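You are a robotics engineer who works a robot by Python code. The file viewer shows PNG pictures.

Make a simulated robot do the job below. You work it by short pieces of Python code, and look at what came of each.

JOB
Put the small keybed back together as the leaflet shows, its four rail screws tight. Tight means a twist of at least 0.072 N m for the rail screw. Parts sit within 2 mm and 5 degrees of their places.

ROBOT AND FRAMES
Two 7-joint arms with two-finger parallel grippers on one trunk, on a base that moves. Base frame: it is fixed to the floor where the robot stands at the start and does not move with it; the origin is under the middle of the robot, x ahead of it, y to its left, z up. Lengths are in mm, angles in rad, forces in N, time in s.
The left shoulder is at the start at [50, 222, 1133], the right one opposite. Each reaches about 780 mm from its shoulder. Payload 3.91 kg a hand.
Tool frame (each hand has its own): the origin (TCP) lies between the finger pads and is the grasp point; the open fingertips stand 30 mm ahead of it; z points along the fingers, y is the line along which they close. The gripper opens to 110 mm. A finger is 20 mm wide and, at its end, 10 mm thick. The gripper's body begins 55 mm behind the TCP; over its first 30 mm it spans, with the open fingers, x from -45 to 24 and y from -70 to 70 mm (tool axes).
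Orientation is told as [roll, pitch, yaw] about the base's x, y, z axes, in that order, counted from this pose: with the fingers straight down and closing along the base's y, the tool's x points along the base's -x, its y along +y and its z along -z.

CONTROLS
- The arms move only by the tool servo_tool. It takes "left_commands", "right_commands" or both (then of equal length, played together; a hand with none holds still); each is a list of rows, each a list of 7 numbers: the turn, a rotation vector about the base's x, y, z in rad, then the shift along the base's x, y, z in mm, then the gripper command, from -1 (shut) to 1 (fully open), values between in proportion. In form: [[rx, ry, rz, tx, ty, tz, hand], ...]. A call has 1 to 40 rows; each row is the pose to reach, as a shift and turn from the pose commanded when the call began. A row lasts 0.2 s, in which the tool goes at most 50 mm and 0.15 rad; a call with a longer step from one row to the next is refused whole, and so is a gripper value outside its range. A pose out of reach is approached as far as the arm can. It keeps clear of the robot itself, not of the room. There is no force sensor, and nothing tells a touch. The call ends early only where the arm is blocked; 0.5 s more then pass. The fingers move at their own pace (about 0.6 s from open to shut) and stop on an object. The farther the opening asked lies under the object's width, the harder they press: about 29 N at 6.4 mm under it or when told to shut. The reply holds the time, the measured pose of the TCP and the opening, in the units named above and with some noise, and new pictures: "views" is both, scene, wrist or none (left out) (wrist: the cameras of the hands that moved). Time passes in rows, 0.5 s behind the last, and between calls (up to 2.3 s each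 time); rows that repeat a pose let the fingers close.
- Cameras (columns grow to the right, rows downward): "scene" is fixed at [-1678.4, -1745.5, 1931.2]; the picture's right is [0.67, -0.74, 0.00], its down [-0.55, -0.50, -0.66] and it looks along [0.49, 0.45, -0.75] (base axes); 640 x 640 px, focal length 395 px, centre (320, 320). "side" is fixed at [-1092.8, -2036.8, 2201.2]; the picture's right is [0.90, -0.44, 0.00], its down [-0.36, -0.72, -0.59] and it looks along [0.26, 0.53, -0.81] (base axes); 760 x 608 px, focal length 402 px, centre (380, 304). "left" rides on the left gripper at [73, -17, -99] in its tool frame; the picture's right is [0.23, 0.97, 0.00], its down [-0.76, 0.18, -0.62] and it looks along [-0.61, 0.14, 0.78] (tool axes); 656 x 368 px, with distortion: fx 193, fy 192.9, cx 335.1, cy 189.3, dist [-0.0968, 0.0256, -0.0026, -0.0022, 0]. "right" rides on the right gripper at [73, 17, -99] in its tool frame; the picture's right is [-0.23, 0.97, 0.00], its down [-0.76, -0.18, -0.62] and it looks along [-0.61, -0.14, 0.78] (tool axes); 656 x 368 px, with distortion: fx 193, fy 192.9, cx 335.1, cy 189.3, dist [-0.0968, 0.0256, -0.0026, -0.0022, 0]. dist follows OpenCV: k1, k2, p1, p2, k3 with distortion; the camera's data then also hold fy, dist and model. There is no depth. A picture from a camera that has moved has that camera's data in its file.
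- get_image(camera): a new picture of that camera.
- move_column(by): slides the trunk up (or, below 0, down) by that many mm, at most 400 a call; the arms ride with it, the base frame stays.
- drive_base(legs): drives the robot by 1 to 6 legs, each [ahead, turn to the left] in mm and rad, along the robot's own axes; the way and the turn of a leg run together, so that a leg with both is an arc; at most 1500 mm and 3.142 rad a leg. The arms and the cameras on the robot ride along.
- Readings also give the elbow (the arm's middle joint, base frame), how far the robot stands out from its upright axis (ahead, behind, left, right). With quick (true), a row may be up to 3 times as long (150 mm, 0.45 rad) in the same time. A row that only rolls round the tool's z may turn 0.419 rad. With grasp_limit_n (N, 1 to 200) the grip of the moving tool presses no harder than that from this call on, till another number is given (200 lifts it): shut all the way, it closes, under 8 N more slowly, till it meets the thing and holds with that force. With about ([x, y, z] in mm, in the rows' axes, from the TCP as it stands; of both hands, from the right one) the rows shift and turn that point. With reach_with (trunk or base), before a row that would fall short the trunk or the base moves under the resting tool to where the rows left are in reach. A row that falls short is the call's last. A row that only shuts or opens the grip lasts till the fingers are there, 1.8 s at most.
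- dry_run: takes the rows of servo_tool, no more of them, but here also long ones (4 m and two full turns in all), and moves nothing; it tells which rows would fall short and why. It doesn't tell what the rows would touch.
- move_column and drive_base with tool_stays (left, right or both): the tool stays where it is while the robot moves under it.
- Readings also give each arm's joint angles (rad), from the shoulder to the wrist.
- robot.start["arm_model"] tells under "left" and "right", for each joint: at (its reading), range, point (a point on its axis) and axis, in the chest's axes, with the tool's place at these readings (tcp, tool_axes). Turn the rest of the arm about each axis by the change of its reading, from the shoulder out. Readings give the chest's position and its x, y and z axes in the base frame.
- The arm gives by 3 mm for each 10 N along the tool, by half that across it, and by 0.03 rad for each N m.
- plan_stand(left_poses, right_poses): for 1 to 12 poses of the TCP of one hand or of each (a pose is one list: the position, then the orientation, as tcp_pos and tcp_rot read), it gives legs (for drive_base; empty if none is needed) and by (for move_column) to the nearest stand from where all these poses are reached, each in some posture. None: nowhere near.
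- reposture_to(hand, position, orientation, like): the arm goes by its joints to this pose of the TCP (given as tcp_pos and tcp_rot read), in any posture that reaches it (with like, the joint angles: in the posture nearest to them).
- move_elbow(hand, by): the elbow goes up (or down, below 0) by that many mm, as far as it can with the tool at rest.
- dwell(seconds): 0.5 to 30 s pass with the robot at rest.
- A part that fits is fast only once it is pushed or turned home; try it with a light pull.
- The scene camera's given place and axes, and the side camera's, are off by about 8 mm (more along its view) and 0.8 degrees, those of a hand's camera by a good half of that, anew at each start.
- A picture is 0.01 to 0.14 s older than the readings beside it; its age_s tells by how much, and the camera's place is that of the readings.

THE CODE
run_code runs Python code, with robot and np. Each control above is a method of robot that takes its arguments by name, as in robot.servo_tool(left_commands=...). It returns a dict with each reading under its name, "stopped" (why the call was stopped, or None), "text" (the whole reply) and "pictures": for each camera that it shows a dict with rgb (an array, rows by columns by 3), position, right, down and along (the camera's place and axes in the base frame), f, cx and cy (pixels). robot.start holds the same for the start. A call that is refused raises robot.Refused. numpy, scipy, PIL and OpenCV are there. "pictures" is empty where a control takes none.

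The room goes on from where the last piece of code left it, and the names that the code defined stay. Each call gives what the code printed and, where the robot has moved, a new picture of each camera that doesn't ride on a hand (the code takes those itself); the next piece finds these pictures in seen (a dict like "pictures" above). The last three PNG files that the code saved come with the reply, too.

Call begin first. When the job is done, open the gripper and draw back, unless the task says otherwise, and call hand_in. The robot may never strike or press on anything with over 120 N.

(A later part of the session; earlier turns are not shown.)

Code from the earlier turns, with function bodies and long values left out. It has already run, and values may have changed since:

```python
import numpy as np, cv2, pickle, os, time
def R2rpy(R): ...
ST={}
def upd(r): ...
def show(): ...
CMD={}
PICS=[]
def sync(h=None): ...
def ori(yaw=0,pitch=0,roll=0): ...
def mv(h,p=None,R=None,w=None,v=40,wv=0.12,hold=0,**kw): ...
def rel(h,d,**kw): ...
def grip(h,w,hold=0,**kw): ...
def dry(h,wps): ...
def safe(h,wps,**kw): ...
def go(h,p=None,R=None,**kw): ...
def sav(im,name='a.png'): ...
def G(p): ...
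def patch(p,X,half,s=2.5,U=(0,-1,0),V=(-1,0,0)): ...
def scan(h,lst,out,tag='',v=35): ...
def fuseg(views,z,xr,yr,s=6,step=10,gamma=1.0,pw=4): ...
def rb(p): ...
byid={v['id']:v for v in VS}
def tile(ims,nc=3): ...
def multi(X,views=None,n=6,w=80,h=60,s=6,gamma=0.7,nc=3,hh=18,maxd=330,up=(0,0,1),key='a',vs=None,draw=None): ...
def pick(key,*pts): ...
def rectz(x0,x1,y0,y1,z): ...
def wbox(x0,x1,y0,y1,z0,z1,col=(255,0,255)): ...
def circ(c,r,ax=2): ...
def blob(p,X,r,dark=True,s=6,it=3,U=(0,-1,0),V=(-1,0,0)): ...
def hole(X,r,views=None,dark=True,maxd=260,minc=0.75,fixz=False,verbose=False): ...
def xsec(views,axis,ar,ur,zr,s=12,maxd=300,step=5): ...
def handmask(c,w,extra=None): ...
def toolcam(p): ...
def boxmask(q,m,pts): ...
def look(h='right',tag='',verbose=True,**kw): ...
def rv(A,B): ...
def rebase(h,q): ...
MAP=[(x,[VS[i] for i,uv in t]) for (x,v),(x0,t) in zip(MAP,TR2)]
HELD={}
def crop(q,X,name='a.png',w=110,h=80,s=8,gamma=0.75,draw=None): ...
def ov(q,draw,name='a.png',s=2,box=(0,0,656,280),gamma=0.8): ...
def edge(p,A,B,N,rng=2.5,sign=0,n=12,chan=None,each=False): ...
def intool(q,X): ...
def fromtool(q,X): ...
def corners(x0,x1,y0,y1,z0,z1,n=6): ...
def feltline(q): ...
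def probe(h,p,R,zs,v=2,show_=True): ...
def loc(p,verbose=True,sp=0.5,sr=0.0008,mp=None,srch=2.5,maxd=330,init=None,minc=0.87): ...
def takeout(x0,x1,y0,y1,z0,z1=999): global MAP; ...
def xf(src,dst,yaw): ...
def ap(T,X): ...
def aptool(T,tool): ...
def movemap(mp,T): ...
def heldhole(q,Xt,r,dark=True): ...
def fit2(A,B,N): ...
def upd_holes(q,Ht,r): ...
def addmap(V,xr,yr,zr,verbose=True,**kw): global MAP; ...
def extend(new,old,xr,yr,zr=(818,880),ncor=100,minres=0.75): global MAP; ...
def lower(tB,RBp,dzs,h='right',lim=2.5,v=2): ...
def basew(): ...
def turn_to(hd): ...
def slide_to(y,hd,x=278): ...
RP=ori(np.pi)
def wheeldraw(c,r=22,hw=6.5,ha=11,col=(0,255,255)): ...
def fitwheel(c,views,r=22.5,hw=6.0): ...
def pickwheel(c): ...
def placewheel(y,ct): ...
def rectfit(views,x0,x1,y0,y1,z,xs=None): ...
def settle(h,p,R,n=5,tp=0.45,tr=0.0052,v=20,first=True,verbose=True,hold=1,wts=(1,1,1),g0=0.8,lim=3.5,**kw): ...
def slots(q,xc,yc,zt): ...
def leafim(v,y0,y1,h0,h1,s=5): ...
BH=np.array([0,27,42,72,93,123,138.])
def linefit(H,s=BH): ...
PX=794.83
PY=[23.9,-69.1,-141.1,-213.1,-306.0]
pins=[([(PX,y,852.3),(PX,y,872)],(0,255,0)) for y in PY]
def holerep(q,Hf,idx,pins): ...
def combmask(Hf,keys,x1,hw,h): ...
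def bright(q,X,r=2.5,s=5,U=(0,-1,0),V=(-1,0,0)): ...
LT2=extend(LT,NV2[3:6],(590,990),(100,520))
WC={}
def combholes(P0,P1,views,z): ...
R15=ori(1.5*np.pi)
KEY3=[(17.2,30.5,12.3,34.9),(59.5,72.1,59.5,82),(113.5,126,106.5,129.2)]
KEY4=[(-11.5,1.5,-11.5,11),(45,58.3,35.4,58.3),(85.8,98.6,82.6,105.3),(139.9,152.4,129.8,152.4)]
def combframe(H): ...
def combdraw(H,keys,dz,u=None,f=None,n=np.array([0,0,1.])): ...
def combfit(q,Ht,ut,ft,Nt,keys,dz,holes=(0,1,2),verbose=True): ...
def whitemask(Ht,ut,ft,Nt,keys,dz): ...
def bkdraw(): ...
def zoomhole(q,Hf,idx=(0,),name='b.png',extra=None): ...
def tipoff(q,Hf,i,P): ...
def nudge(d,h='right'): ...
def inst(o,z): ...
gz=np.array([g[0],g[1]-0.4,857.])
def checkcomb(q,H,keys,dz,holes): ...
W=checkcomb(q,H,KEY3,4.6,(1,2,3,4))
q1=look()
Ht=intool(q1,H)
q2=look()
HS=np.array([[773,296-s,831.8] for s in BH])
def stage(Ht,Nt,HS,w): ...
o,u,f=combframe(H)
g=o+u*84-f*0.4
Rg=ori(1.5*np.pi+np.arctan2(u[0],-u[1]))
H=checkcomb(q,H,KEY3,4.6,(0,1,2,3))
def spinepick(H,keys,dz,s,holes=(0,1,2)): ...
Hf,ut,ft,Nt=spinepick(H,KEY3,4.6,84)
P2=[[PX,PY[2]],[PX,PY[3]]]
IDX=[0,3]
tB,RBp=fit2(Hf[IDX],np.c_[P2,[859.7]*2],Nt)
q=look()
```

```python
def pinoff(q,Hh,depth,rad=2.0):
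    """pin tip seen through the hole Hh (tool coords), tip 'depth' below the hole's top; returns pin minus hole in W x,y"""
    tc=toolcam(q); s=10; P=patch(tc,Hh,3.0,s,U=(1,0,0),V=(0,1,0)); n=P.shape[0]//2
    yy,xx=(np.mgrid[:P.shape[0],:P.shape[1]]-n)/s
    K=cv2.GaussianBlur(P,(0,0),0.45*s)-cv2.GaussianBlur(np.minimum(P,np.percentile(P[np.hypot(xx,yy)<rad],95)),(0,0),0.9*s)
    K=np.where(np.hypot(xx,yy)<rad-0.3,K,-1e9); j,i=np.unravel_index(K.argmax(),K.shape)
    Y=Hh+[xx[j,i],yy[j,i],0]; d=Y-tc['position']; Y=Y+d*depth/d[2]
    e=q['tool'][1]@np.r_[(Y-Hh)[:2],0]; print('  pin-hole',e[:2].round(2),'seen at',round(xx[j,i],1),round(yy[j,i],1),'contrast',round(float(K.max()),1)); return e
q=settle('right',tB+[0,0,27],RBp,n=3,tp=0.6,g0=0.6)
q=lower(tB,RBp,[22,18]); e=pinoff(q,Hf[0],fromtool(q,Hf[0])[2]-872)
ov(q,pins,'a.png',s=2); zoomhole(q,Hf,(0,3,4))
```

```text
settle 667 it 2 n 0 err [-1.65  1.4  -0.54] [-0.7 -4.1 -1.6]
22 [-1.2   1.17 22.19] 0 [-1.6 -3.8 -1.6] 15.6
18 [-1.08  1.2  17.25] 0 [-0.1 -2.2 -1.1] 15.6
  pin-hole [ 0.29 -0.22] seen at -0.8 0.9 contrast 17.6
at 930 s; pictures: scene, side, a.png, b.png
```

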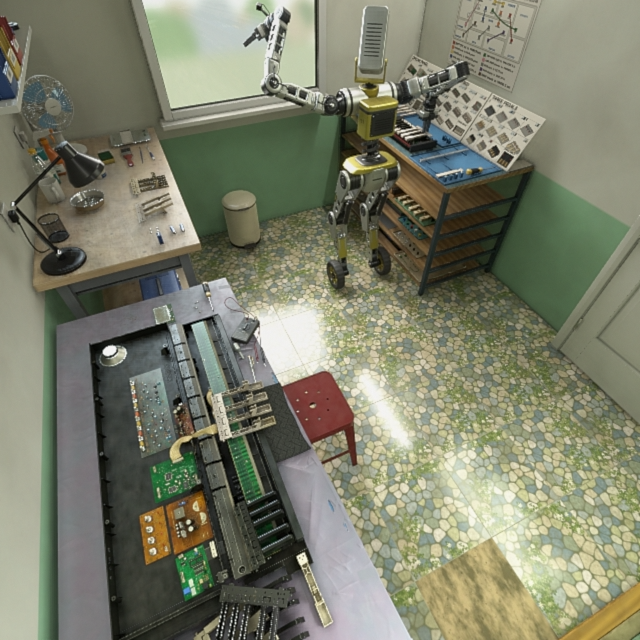

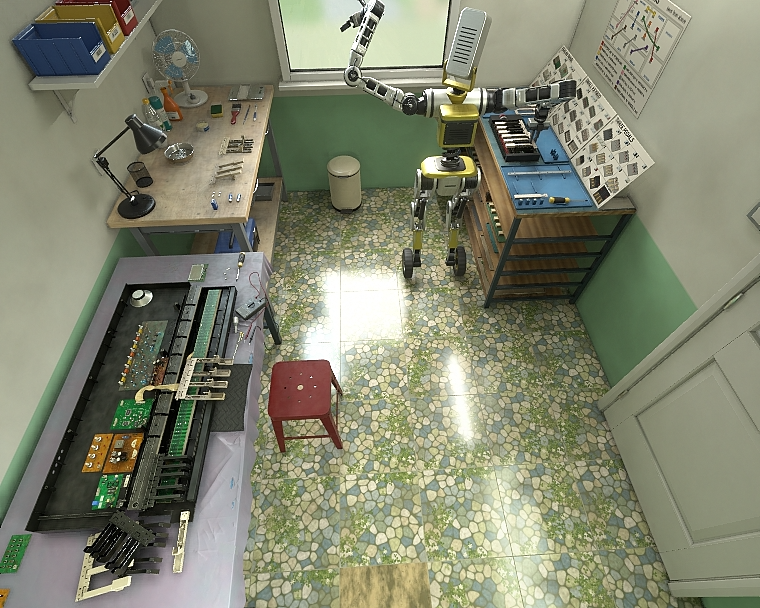

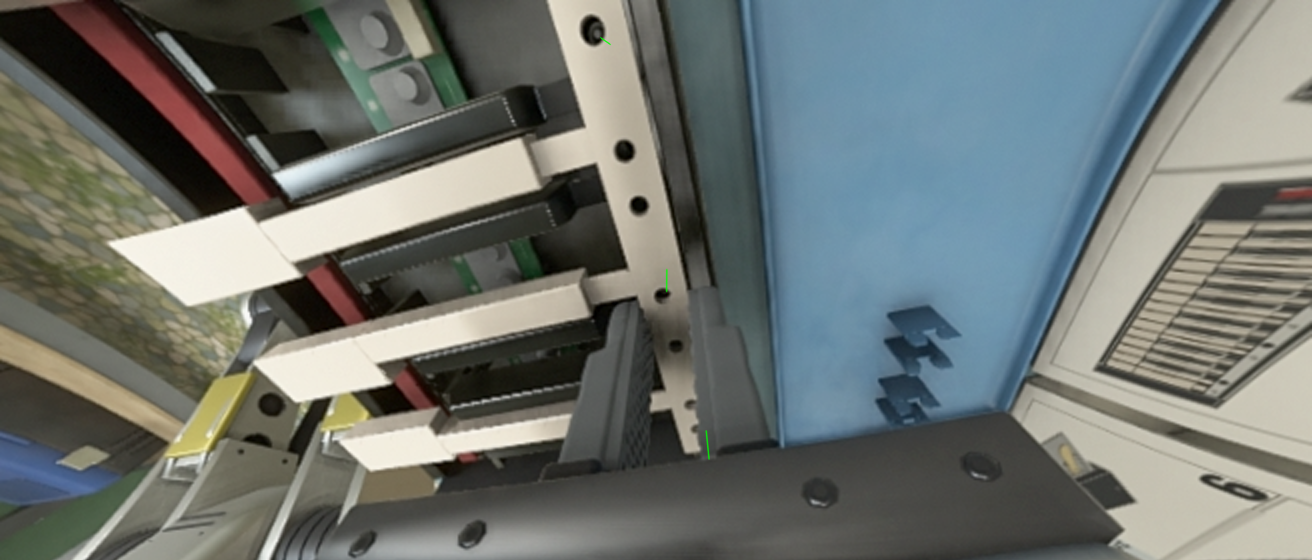

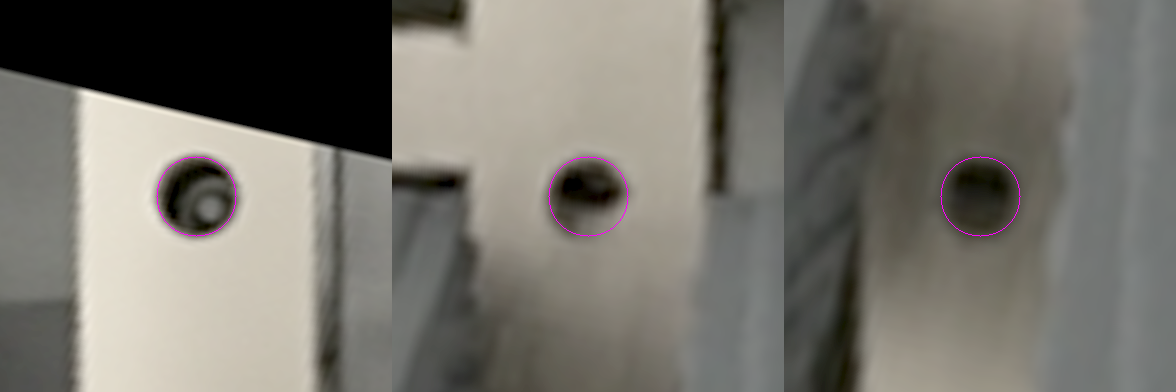

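```python
def seat(tB,RBp,dzs,Hf,ut,ft,Nt,keys,dzk,holes=(1,2)):
    for dz in dzs:
        q=lower(tB,RBp,[dz]); r=combfit(q,Hf,ut,ft,Nt,keys,dzk,holes=holes,verbose=False)
        tilt=np.array([r[1]-ut,r[2]-ft]); print('    in-hand',(r[0]-Hf)[0].round(2),(1000*tilt@Nt).round(1))
        if np.abs(1000*tilt@Nt).max()>12 or np.abs(r[0]-Hf)[0].max()>1: print('MOVED IN GRIP'); break
    return q
nudge([-0.2,0.2,0])
q=seat(tB,RBp,(16,14,12,10,7,4,2,0,-1),Hf,ut,ft,Nt,KEY3,4.6)
ov(q,[],'a.png',s=2)
```

```text
16 [-1.67  0.06 15.62] 0 [-1.2 -4.6 -2.1] 15.6
    in-hand [-0.02  0.04  0.09] [ 0.7 -2.1]
14 [-1.38  0.02 14.44] 0 [-1.4 -3.6 -1.7] 15.6
    in-hand [-0.01  0.04  0.08] [ 0.6 -2. ]
12 [-0.93  0.14 11.6 ] 0 [-1.6 -3.3 -1. ] 15.6
    in-hand [-0.03  0.05  0.07] [ 0.4 -1.7]
10 [-0.61 -0.18 10.52] 0 [-0.9 -4.  -1.7] 15.6
    in-hand [-0.03  0.06  0.07] [ 0.2 -2. ]
7 [-0.78  0.65  7.67] 0 [-1.2 -4.2 -1.3] 15.6
    in-hand [-0.08  0.03  0.19] [ 0.  -1.5]
4 [-0.74  0.05  4.07] 0 [-1.  -3.7 -2.2] 15.6
    in-hand [-0.09  0.03  0.17] [ 0.1 -1.8]
2 [-0.8  -1.05  1.89] 0 [-1.7 -4.2 -2.4] 15.6
    in-hand [-0.09  0.05  0.15] [ 0.1 -2. ]
0 [-0.75 -0.37  0.83] 0 [-0.9 -2.5 -1.4] 15.6
    in-hand [-0.08  0.04  0.15] [-0.2 -1.6]
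-1 [-0.67 -0.3   0.75] 0 [-0.2 -2.3 -1.6] 15.6
    in-hand [-0.09  0.04  0.16] [-0.1 -1.8]
at 936 s; pictures: scene, side, a.png
```

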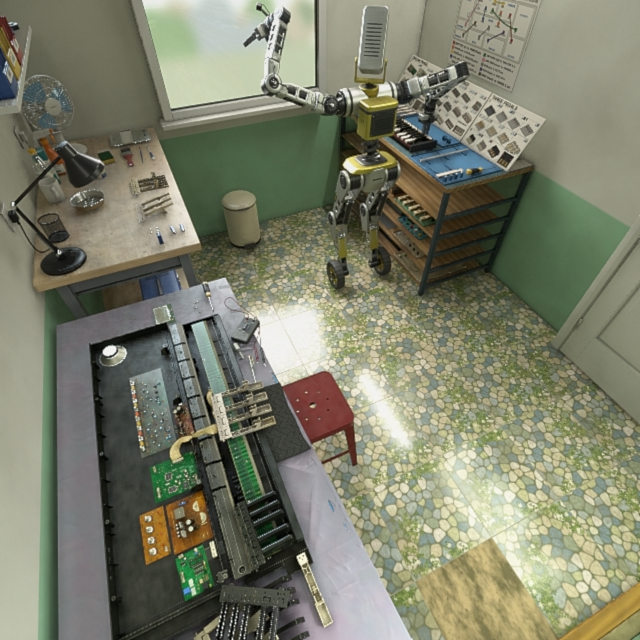

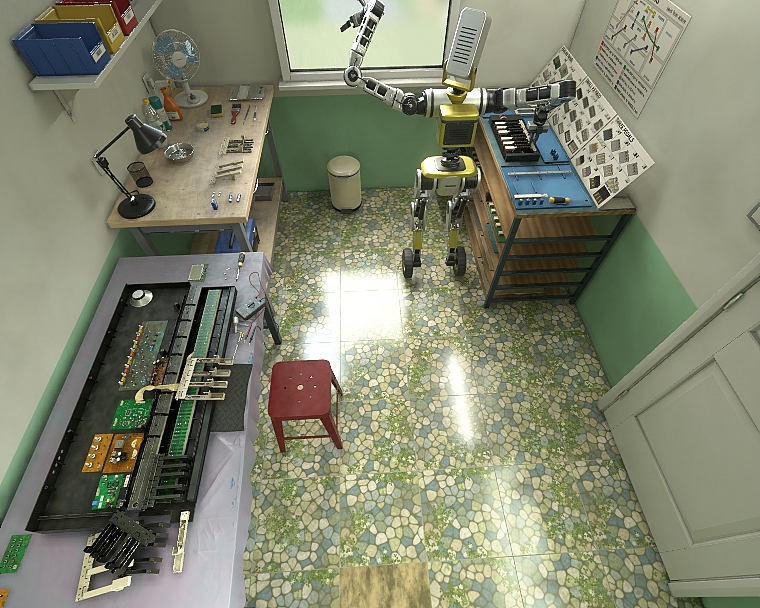

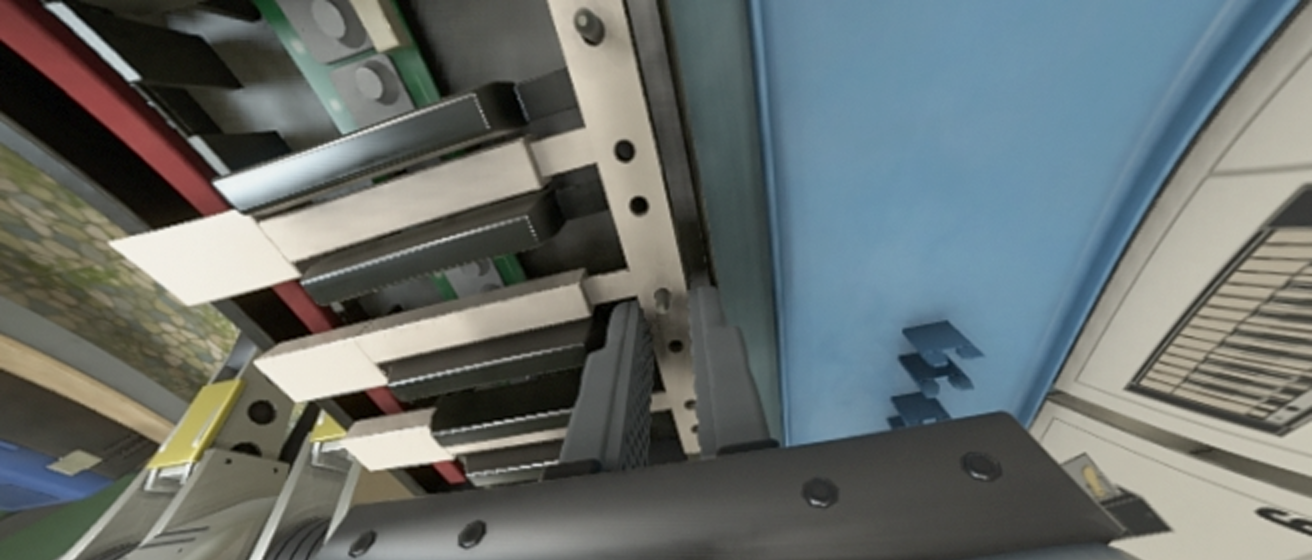

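```python
mv('right',tB+[0,0,0.5],RBp,v=2)
grip('right',22,hold=2); HELD['right']=None
mv('right',tB+[0,0,28],RBp,v=7); mv('right',tB+[0,0,55],RBp,v=20,hold=1)
takeout(625,806,-295,36,0); print(len(MAP))
grip('right',108)
NV=[]
scan('right',[([790,-240,935],R15),([770,-150,940],R15),([750,-180,945],ori(1.25*np.pi)),([745,-230,935],RP),([735,-140,945],RP),([745,-60,935],RP),([735,0,945],RP),([680,-40,935],RP),([680,-150,935],RP)],NV,'keys')
NV=[loc(PICS[v['id']],False) for v in NV]; print([v['nloc'] for v in NV])
NV3=extend(NV,[byid[v['id']] for v in LT2[1:3]],(590,990),(-480,140))
sav(fuseg(NV3,864.3,(600,830),(-350,110),s=3.2,step=20,gamma=0.7),'a.png')
for o_ in (0,1):
    print([np.round(hole([PX,PY[2*o_]-s,859.7],2.8,NV3,dark=True)[0],1).tolist() for s in (27,42,123,138)])
show()
```

```text
195
[4, 0, 0, 4, 2, 6, 16, 0, 0]
obs 302 rms px 0.08063780326703814 pose dev [0.37  0.242 0.533 0.296 0.659 0.341]
tracks 107 75 added 69 [32 29 44 25 52 44 30 18 20]
[[795.0, -3.2, 859.9], [794.9, -18.1, 859.9], [794.9, -99.2, 859.9], [794.8, -114.1, 859.8]]
[[794.6, -168.0, 859.6], [794.6, -183.0, 859.9], [794.4, -264.0, 859.9], [794.2, -279.0, 859.8]]
left W pos [-203.4  -61.  1428.1] rpy [ 0.006  0.998 -0.879] w 109.8 q [2.796, 1.21, -1.71, 1.702, -1.963, 1.979, 0.764] elb [-222. -308. 1300.]
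right W pos [ 679.1 -147.9  934.2] rpy [0.    0.    3.141] w 108.2 q [0.761, 1.819, -1.108, 2.258, -1.644, 1.203, 2.061] elb [ 787. -396. 1229.]
t 951.0 base [88.4, -485.9, 1.161] chestW [ 271.4 -408.2 1182.3] out [409.0, 293.0, 555.0, 579.0] trunk [-425.0, 57.0]
at 951 s; pictures: scene, side, a.png
```

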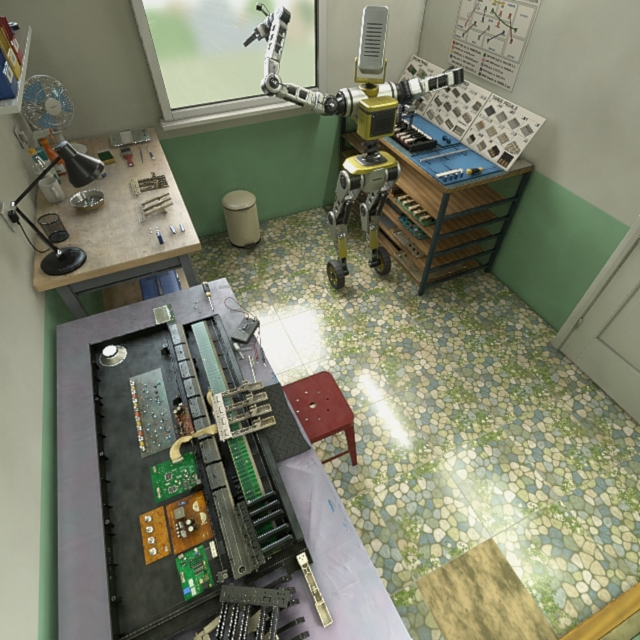

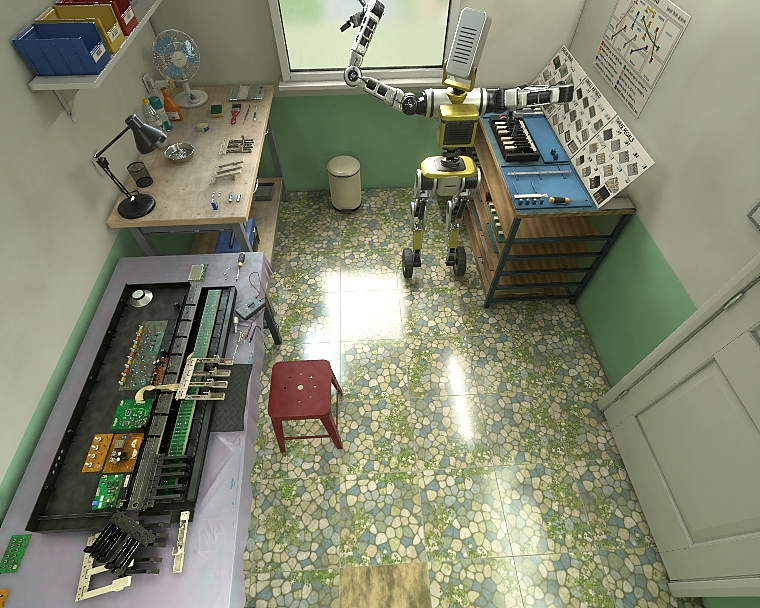

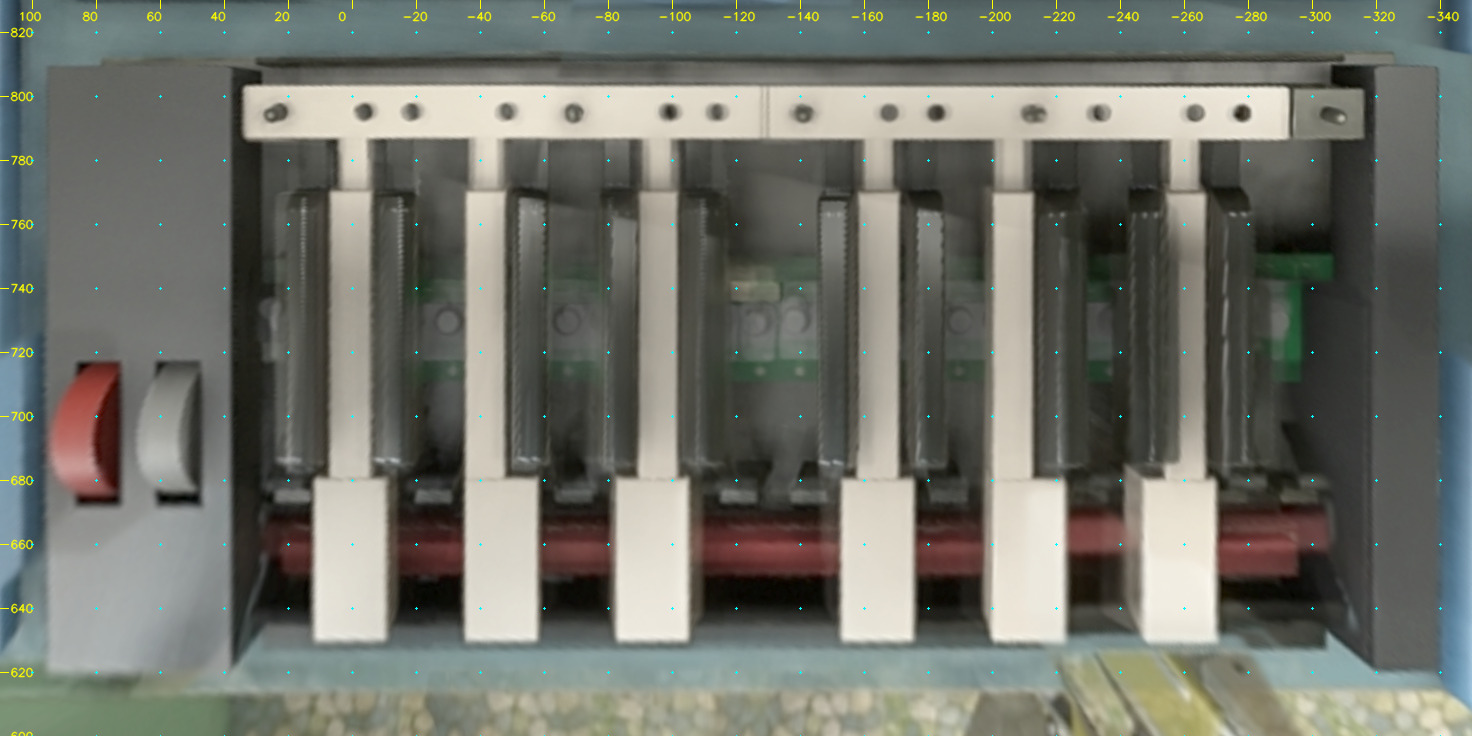

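```python
go('right',[700,-150,950],RP,w=72)
upd(robot.drive_base(legs=[[395,0]])); sync(); print(basew())
H=WC['4F'].copy(); o,u,f=combframe(H); g=o+u*71.8+f*78; gz=np.array([g[0],g[1]-0.4,857.])
safe('right',[([g[0],g[1]-20,940],RP)],v=30)
q=settle('right',gz+[0,0,28],RP,n=3); show()
W=checkcomb(q,H,KEY4,0.6,(1,2,3,4))
ov(q,combdraw(H,KEY4,0.6),'a.png',s=2)
```

```text
(np.float64(274.8119990223094), np.float64(-17.96900646564084), np.float64(1.562580158870147))
 settle 690 it 2 n 13 err [0.15 0.15 0.  ] [ 0.6 -0.3 -0.3]
left W pos [-200.2  329.  1427. ] rpy [ 0.006  0.998 -0.877] w 109.8 q [2.796, 1.21, -1.71, 1.703, -1.963, 1.979, 0.764] elb [-217.   82. 1299.]
right W pos [694.1 398.3 884.7] rpy [ 0.    0.   -3.14] w 71.9 q [0.808, 1.213, -0.962, 1.632, -1.826, 1.47, 1.915] elb [ 773.  119. 1108.]
t 958.5 base [245.9, -120.7, 1.159] chestW [ 274.9  -17.8 1182.3] out [476.0, 293.0, 555.0, 559.0] trunk [-425.0, 57.0]
  fit rot [-0.7  0.4 -0.5] shift [-0.11  0.31 -0.34] n 12 rms 0.82 edges [ 0.4  0.6 -0.5 -0.4  0.5  0.3 -0.7  0.4 -0.8 -0.2 -0.1 -0.1]
  moved [[-0.11, -0.31, 0.34], [-0.04, 0.09, 0.34]]
at 959 s; pictures: scene, side, a.png
```

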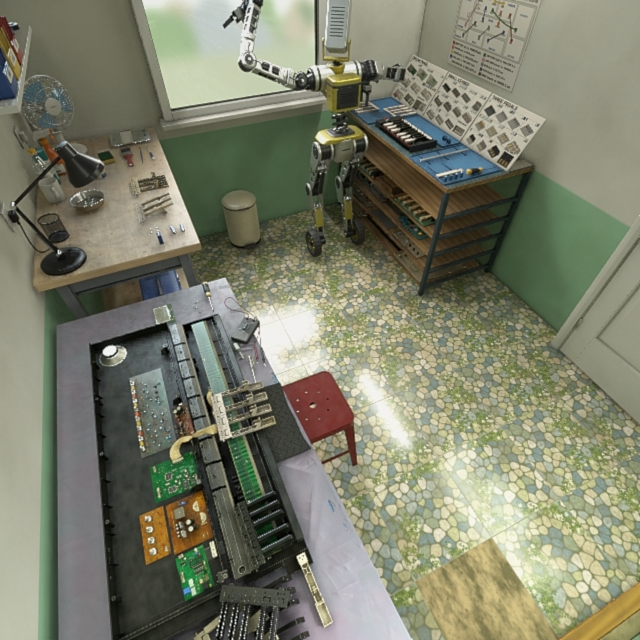

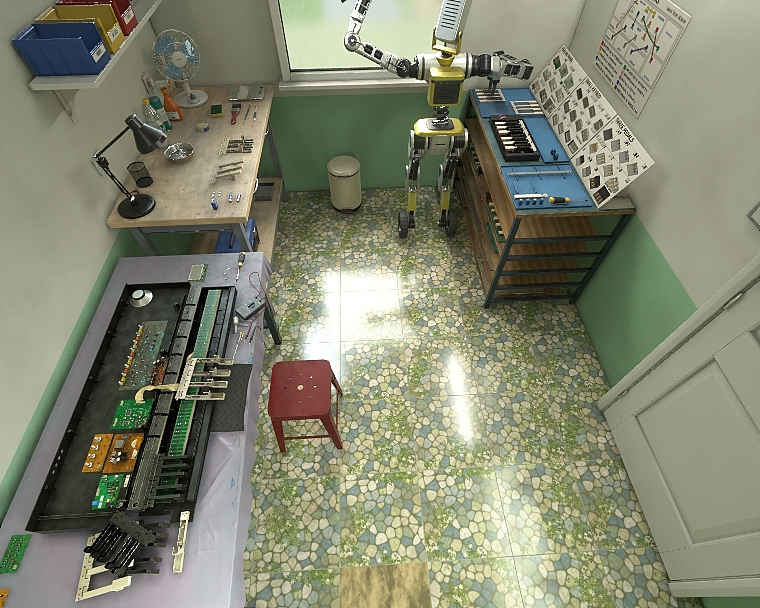

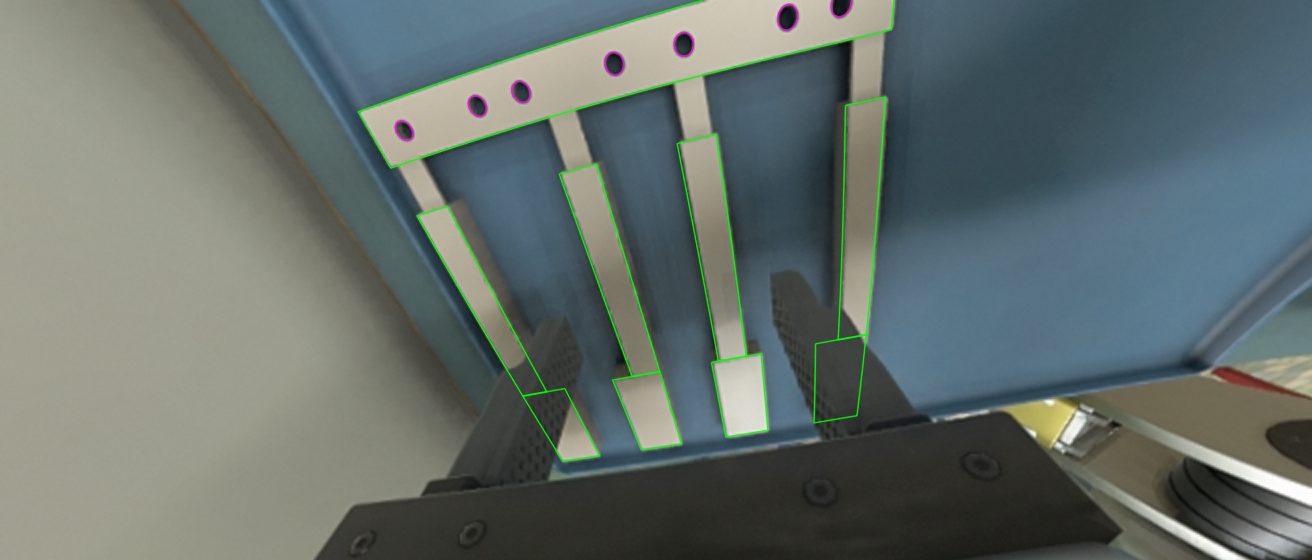

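```python
def keypick(H,gz,R,keys,dz,wg):
    o,u,f=combframe(H)
    q=lower(gz,R,[18,8,0],v=6)
    print('w',grip('right',wg,hold=4,grasp_limit_n=18))
    q1=look(); Rt=q1['tool'][1].T; Ht=intool(q1,H); ut,ft,Nt=Rt@u,Rt@f,Rt@[0,0,1.]
    HELD['right']=whitemask(Ht,ut,ft,Nt,keys,dz)
    rel('right',[0,0,10],v=4,hold=1); q2=look()
    ov(toolcam(q2),combdraw(Ht,keys,dz,ut,ft,Nt),'b.png',s=2)
    r=combfit(q2,Ht,ut,ft,Nt,keys,dz,holes=(1,2,3)); assert np.abs(r[0]-Ht).max()<1.8
    return Ht,Nt
Ht,Nt=keypick(H,gz,RP,KEY4,0.6,42)
takeout(595,783,312,486,826)
HS=np.array([[773,300-s,835.8] for s in BH])
q=stage(Ht,Nt,HS,70)
def tospine(q,HS,keys,dz,s):
    H=checkcomb(q,HS,keys,dz,(1,2,3,4)); H[:,2]=HS[:,2]
    o,u,f=combframe(H); g=o+u*s-f*0.4; Rg=ori(1.5*np.pi+np.arctan2(u[0],-u[1]))
    safe('right',[([760,g[1],925],Rg)],w=28,v=35,hold=2)
    q=settle('right',[g[0],g[1],H[0,2]+53],Rg,n=3)
    H=checkcomb(q,H,keys,dz,(0,1,2,3)); H[:,2]=HS[:,2]
    ov(q,combdraw(H,keys,dz),'a.png',s=2); return H
H=tospine(q,HS,KEY4,0.6,73)
```

```text
18 [ 0.52  1.03 17.43] 11 [-0.2  0.9  0.4] 71.9
8 [-0.66  0.57  7.81] 11 [-0.7 -0.3  0.9] 71.9
0 [-1.17  0.72  0.23] 10 [ 0.2 -1.1  0.9] 71.9
w 52.8
loc 694 n 6 / 14 d [-0.13 -1.36  0.13] sd [0.06 0.13 0.25] tool [691.9  397.59 857.  ] -cmd [-0.91 -0.61  0.  ] [-0.1 -2.9  0.4]
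loc 695 only 0 tool [690.95 398.4  867.08] -cmd [-1.86  0.2   0.08]
  fit rot [-1.2 -0.5 -3.2] shift [-0.16  0.26 -0.4 ] n 5 rms 0.93 edges [-0.9  0.8 -0.2 -0.1  0. ]
[694.1 227.4 856.9]
 settle 697 it 1 n 0 err [-0.28  0.47 -0.31] [-0.8  0.5  0.4]
6 [0.7  0.58 5.78] 0 [-1.3  0.4  0.4] 52.8
2 [0.02 0.37 0.38] 0 [-0.9  1.5  1. ] 52.8
0 [ 0.76  0.64 -0.02] 0 [-0.9  0.3  1.6] 52.8
loc 701 only 0 tool [694.22 227.67 901.05] -cmd [ 0.14  0.3  -0.9 ]
  fit rot [ 3.2  1.1 -5. ] shift [-0.24 -0.84 -0.03] n 11 rms 0.73 edges [-0.2 -0.3  0.2 -0.5 -0.3 -0.1 -0.6 -0.  -0.2 -0.1  0. ]
  moved [[-0.24, 0.84, 0.02], [0.44, 0.84, -0.41]]
 settle 704 it 2 n 6 err [-0.4  -0.48 -0.24] [ 2.3  1.  -0.9]
  fit rot [ 1.1 -2.8 -0.2] shift [-0.28  0.3   0.12] n 14 rms 0.68 edges [-0.1  0.2 -0.4  0.5 -0.4 -0.   0.2  0.3  0.1  0.6  0.1  0.3 -0.3 -0.5]
  moved [[0.3, -0.28, -0.12], [0.33, -0.28, 0.26]]
at 978 s; pictures: scene, side, b.png, a.png
```

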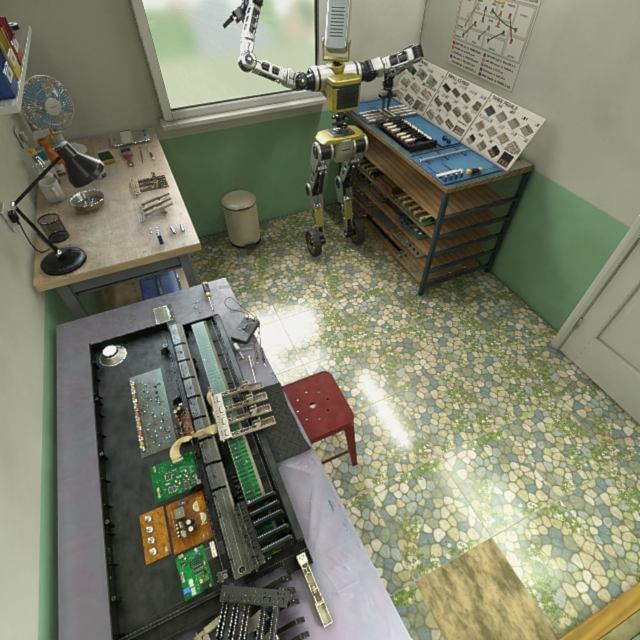

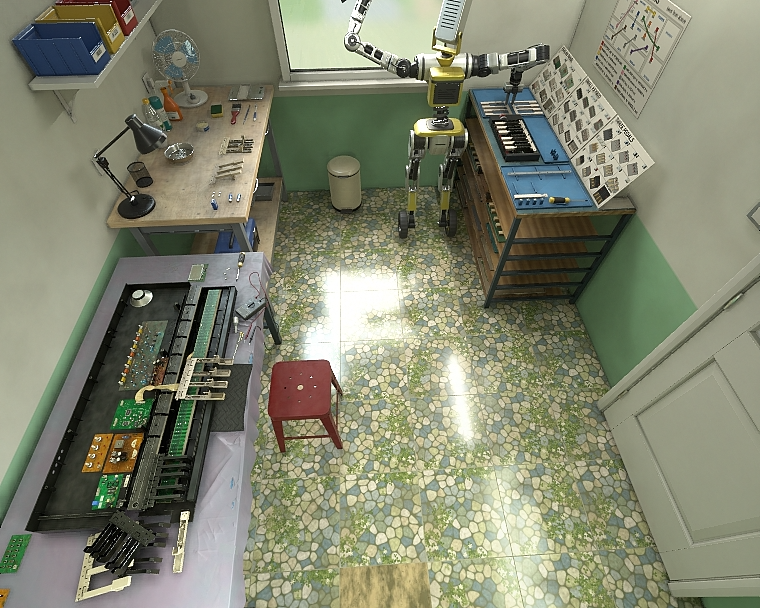

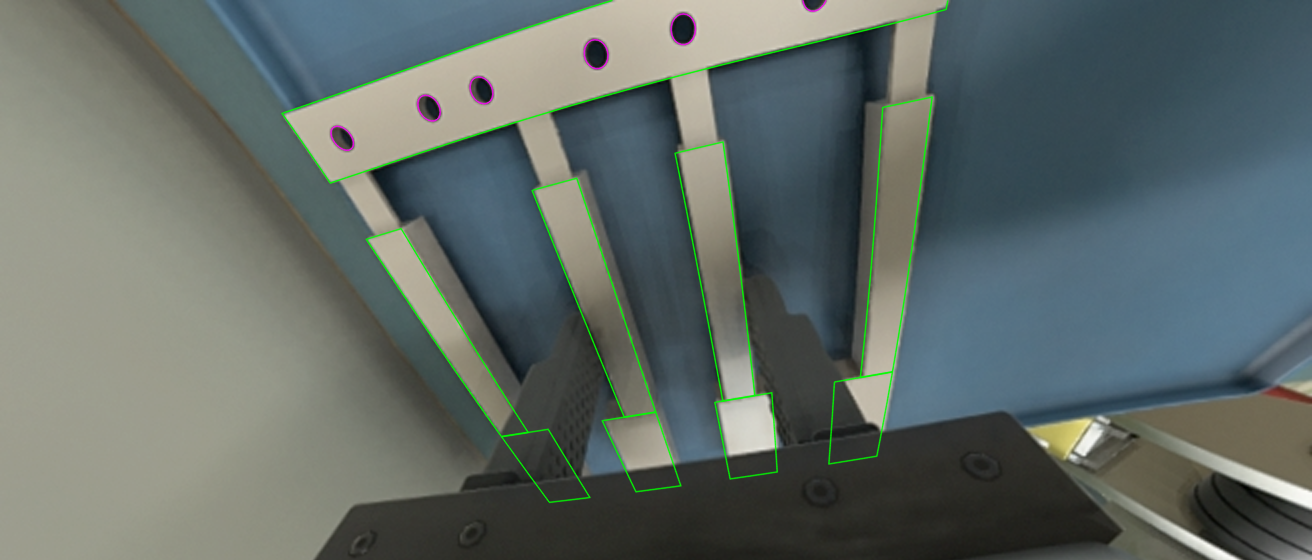

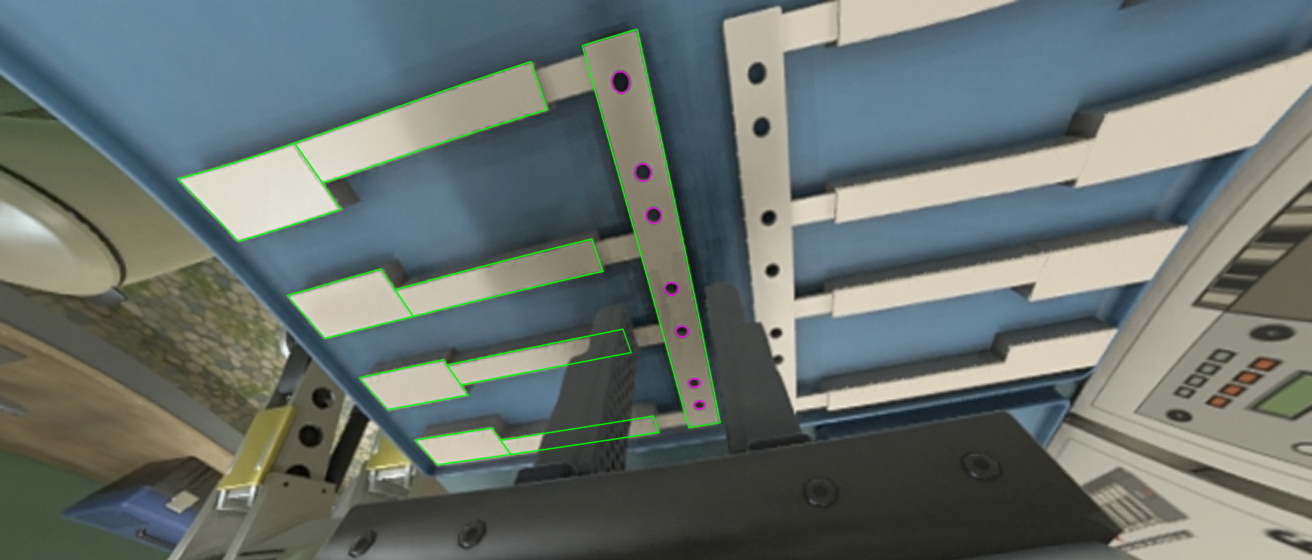

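```python
Hf,ut,ft,Nt=spinepick(H,KEY4,0.6,73)
go('right',[795,205,955],None,v=20)
upd(robot.drive_base(legs=[[-250,0]])); sync(); print(basew())
P2=[[PX,PY[0]],[PX,PY[1]]]; IDX=[0,4]
tB,RBp=fit2(Hf[IDX],np.c_[P2,[863.9]*2],Nt); print(tB,R2rpy(RBp))
go('right',[tB[0],tB[1],950],RBp,v=20,hold=1)
q=look(); r=combfit(q,Hf,ut,ft,Nt,KEY4,0.6)
q=settle('right',tB+[0,0,30],RBp,n=3,tp=0.6,g0=0.6)
ov(q,pins+combdraw(inst(0,859.9),KEY3,4.6)[8:],'a.png',s=2)
```

```text
12 [-0.77  0.41 11.79] 7 [ 1.3  1.3 -1.3] 27.3
5 [-1.03  0.93  5.02] 5 [ 1.4  0.9 -2.4] 27.3
 settle 709 it 2 n 4 err [-0.17  0.01 -0.72] [ 2.   0.8 -1.2]
w 15.6
loc 710 n 5 / 8 d [ 0.16 -0.07 -0.32] sd [0.09 0.08 0.17] tool [773.69 227.49 861.03] -cmd [-0.15 -0.07 -0.77] [ 2.  -0.2 -1.2]
loc 711 n 5 / 14 d [-0.09  0.17  0.37] sd [0.1  0.1  0.22] tool [774.2 227.8 873.4] -cmd [ 0.36  0.24 -0.4 ] [ 1.2  0.1 -0.4]
  fit rot [ 3.6 -1.6 -0.2] shift [ 0.14 -0.07  0.35] n 13 rms 0.53 edges [ 0.5 -0.2  0.1  0.1  0.   0.5 -0.2 -0.1  0.7  0.2 -0.1  0.1 -0. ]
(np.float64(272.5495223949407), np.float64(-270.50916406341895), np.float64(1.562488541534603))
[795.133 -49.314 889.132] [ 0.     0.002 -1.572]
loc 712 only 1 tool [795.17 -48.47 950.68] -cmd [0.03 0.84 0.68]
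  fit rot [-2.7  0.1  0.6] shift [-0.05  0.02 -0.05] n 13 rms 1.36 edges [-0.5 -0.1 -0.   0.3 -0.1 -0.7 -0.5 -0.1 -0.6 -0.3 -0.8  0.  -0.1]
 settle 715 it 2 n 0 err [ 0.34 -0.12  0.32] [-0.6 -2.  -3.6]
at 991 s; pictures: scene, side, b.png, a.png
```

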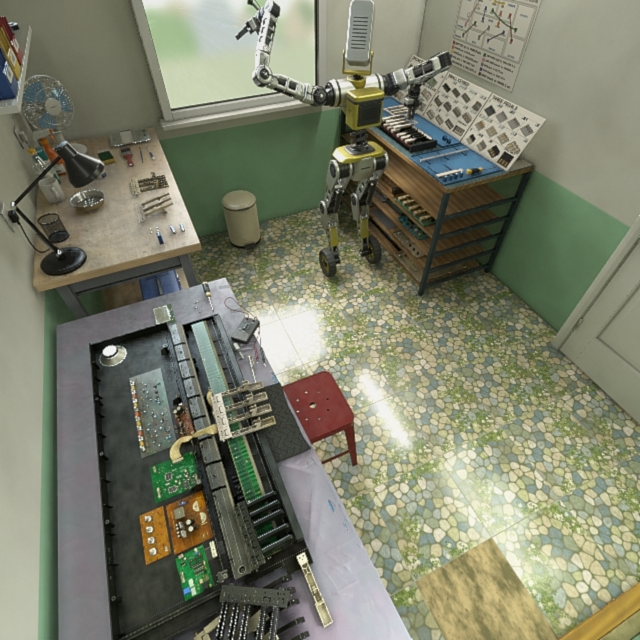

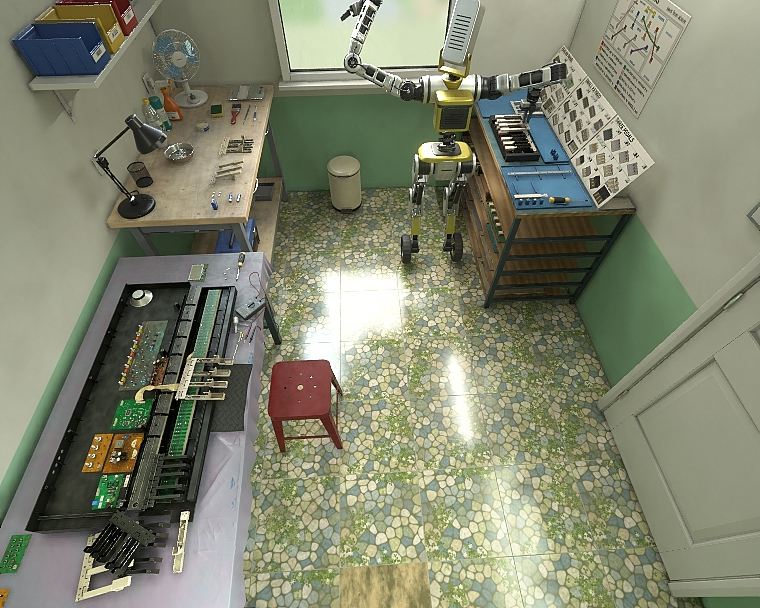

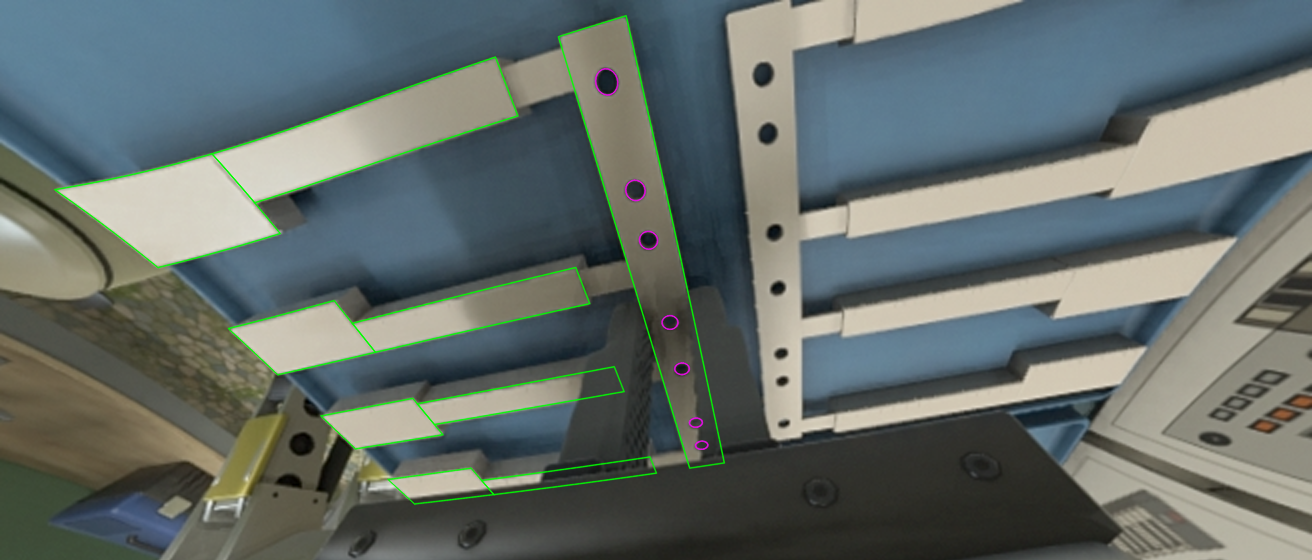

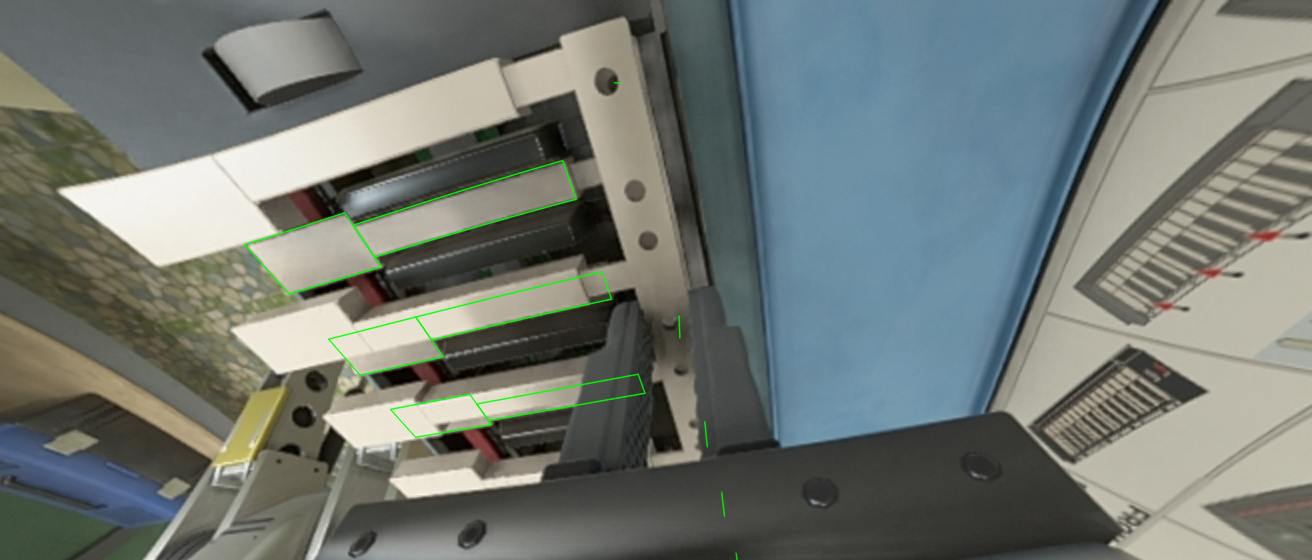

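```python
q=lower(tB,RBp,[24,19,15]); e=pinoff(q,Hf[0],fromtool(q,Hf[0])[2]-872)
r=combfit(q,Hf,ut,ft,Nt,KEY4,0.6,holes=(1,2))
ov(q,[],'a.png',s=4,box=(0,20,340,260)); zoomhole(q,Hf,(0,3,4))
```

```text
24 [-0.57 -0.36 24.2 ] 0 [-0.  -2.3 -2.4] 15.6
19 [-1.01  0.58 18.27] 0 [-2.  -2.1 -3.5] 15.6
15 [-1.59  0.13 14.26] 0 [-0.4 -2.3 -3.4] 15.6
  pin-hole [-1.31  1.91] seen at 1.6 -0.5 contrast 5.3
  fit rot [-0.8  2.7  1.7] shift [-0.18 -0.11  0.37] n 13 rms 0.38 edges [-0.6 -0.1 -0.   0.2 -0.1 -0.8 -0.4 -0.4 -0.7 -0.8 -0.2  0.1 -0.1]
at 993 s; pictures: scene, side, a.png, b.png
```

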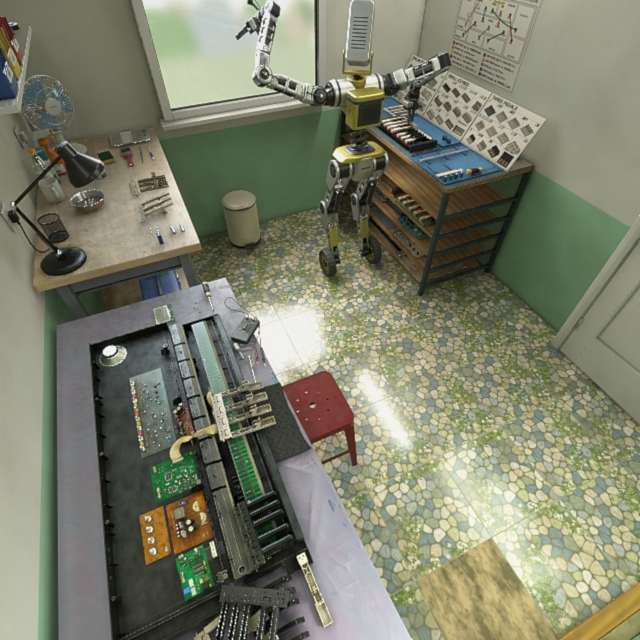

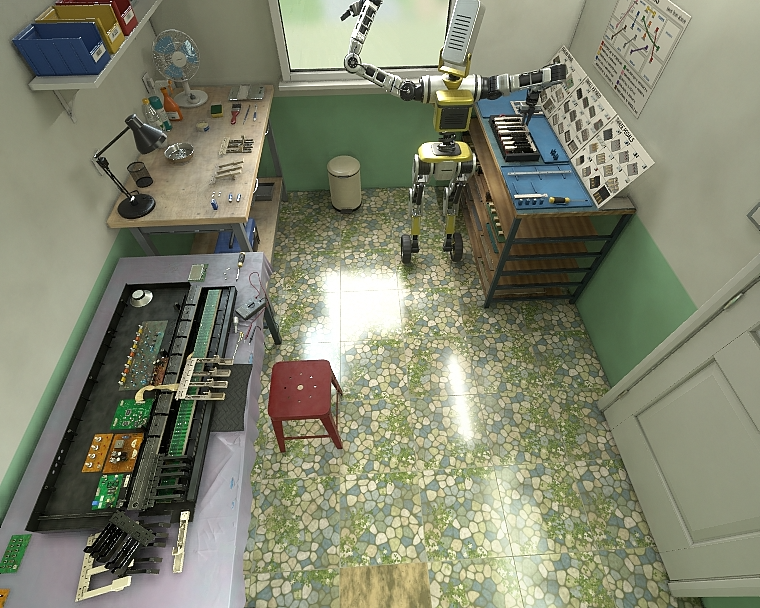

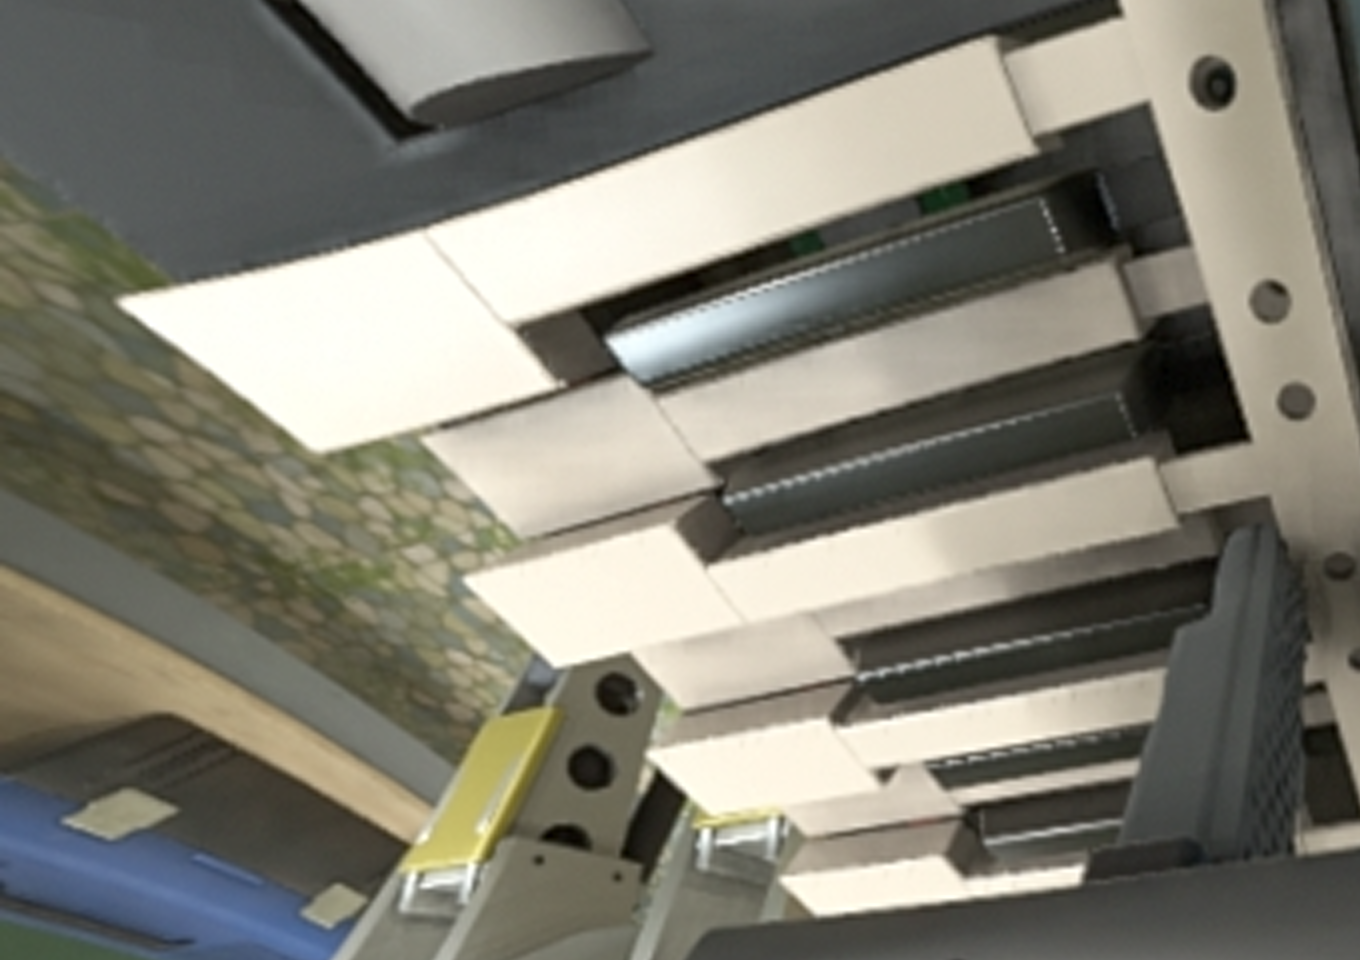

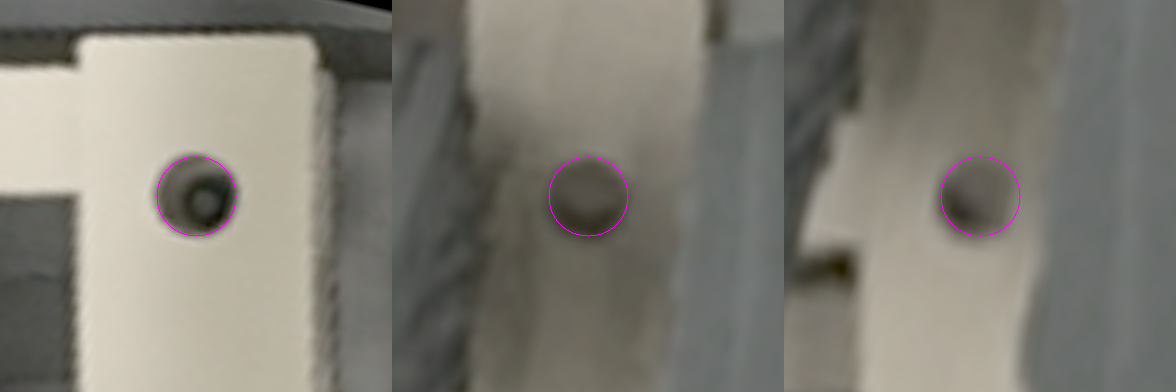

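```python
nudge([0.2,0.5,0])
q=seat(tB,RBp,(13,11,9,7),Hf,ut,ft,Nt,KEY4,0.6)
ov(q,[],'a.png',s=4,box=(0,20,340,260))
```

```text
13 [-0.48 -1.68 13.63] 0 [ 0.6 -2.  -3.3] 15.6
    in-hand [-0.13 -0.08  0.29] [-0.4 -1.4]
11 [-0.16 -0.51 11.02] 0 [-1.8 -1.7 -1.3] 15.6
    in-hand [-0.16 -0.1   0.36] [-2.5 -1. ]
9 [-0.84 -0.52  9.72] 0 [-0.4 -1.2 -2.4] 15.6
    in-hand [-0.13 -0.09  0.3 ] [-1.9 -1.6]
7 [-0.19 -0.54  7.64] 0 [ 0.3 -2.4 -3.3] 15.6
    in-hand [-0.12 -0.1   0.25] [-2. -2.]
at 996 s; pictures: scene, side, a.png
```

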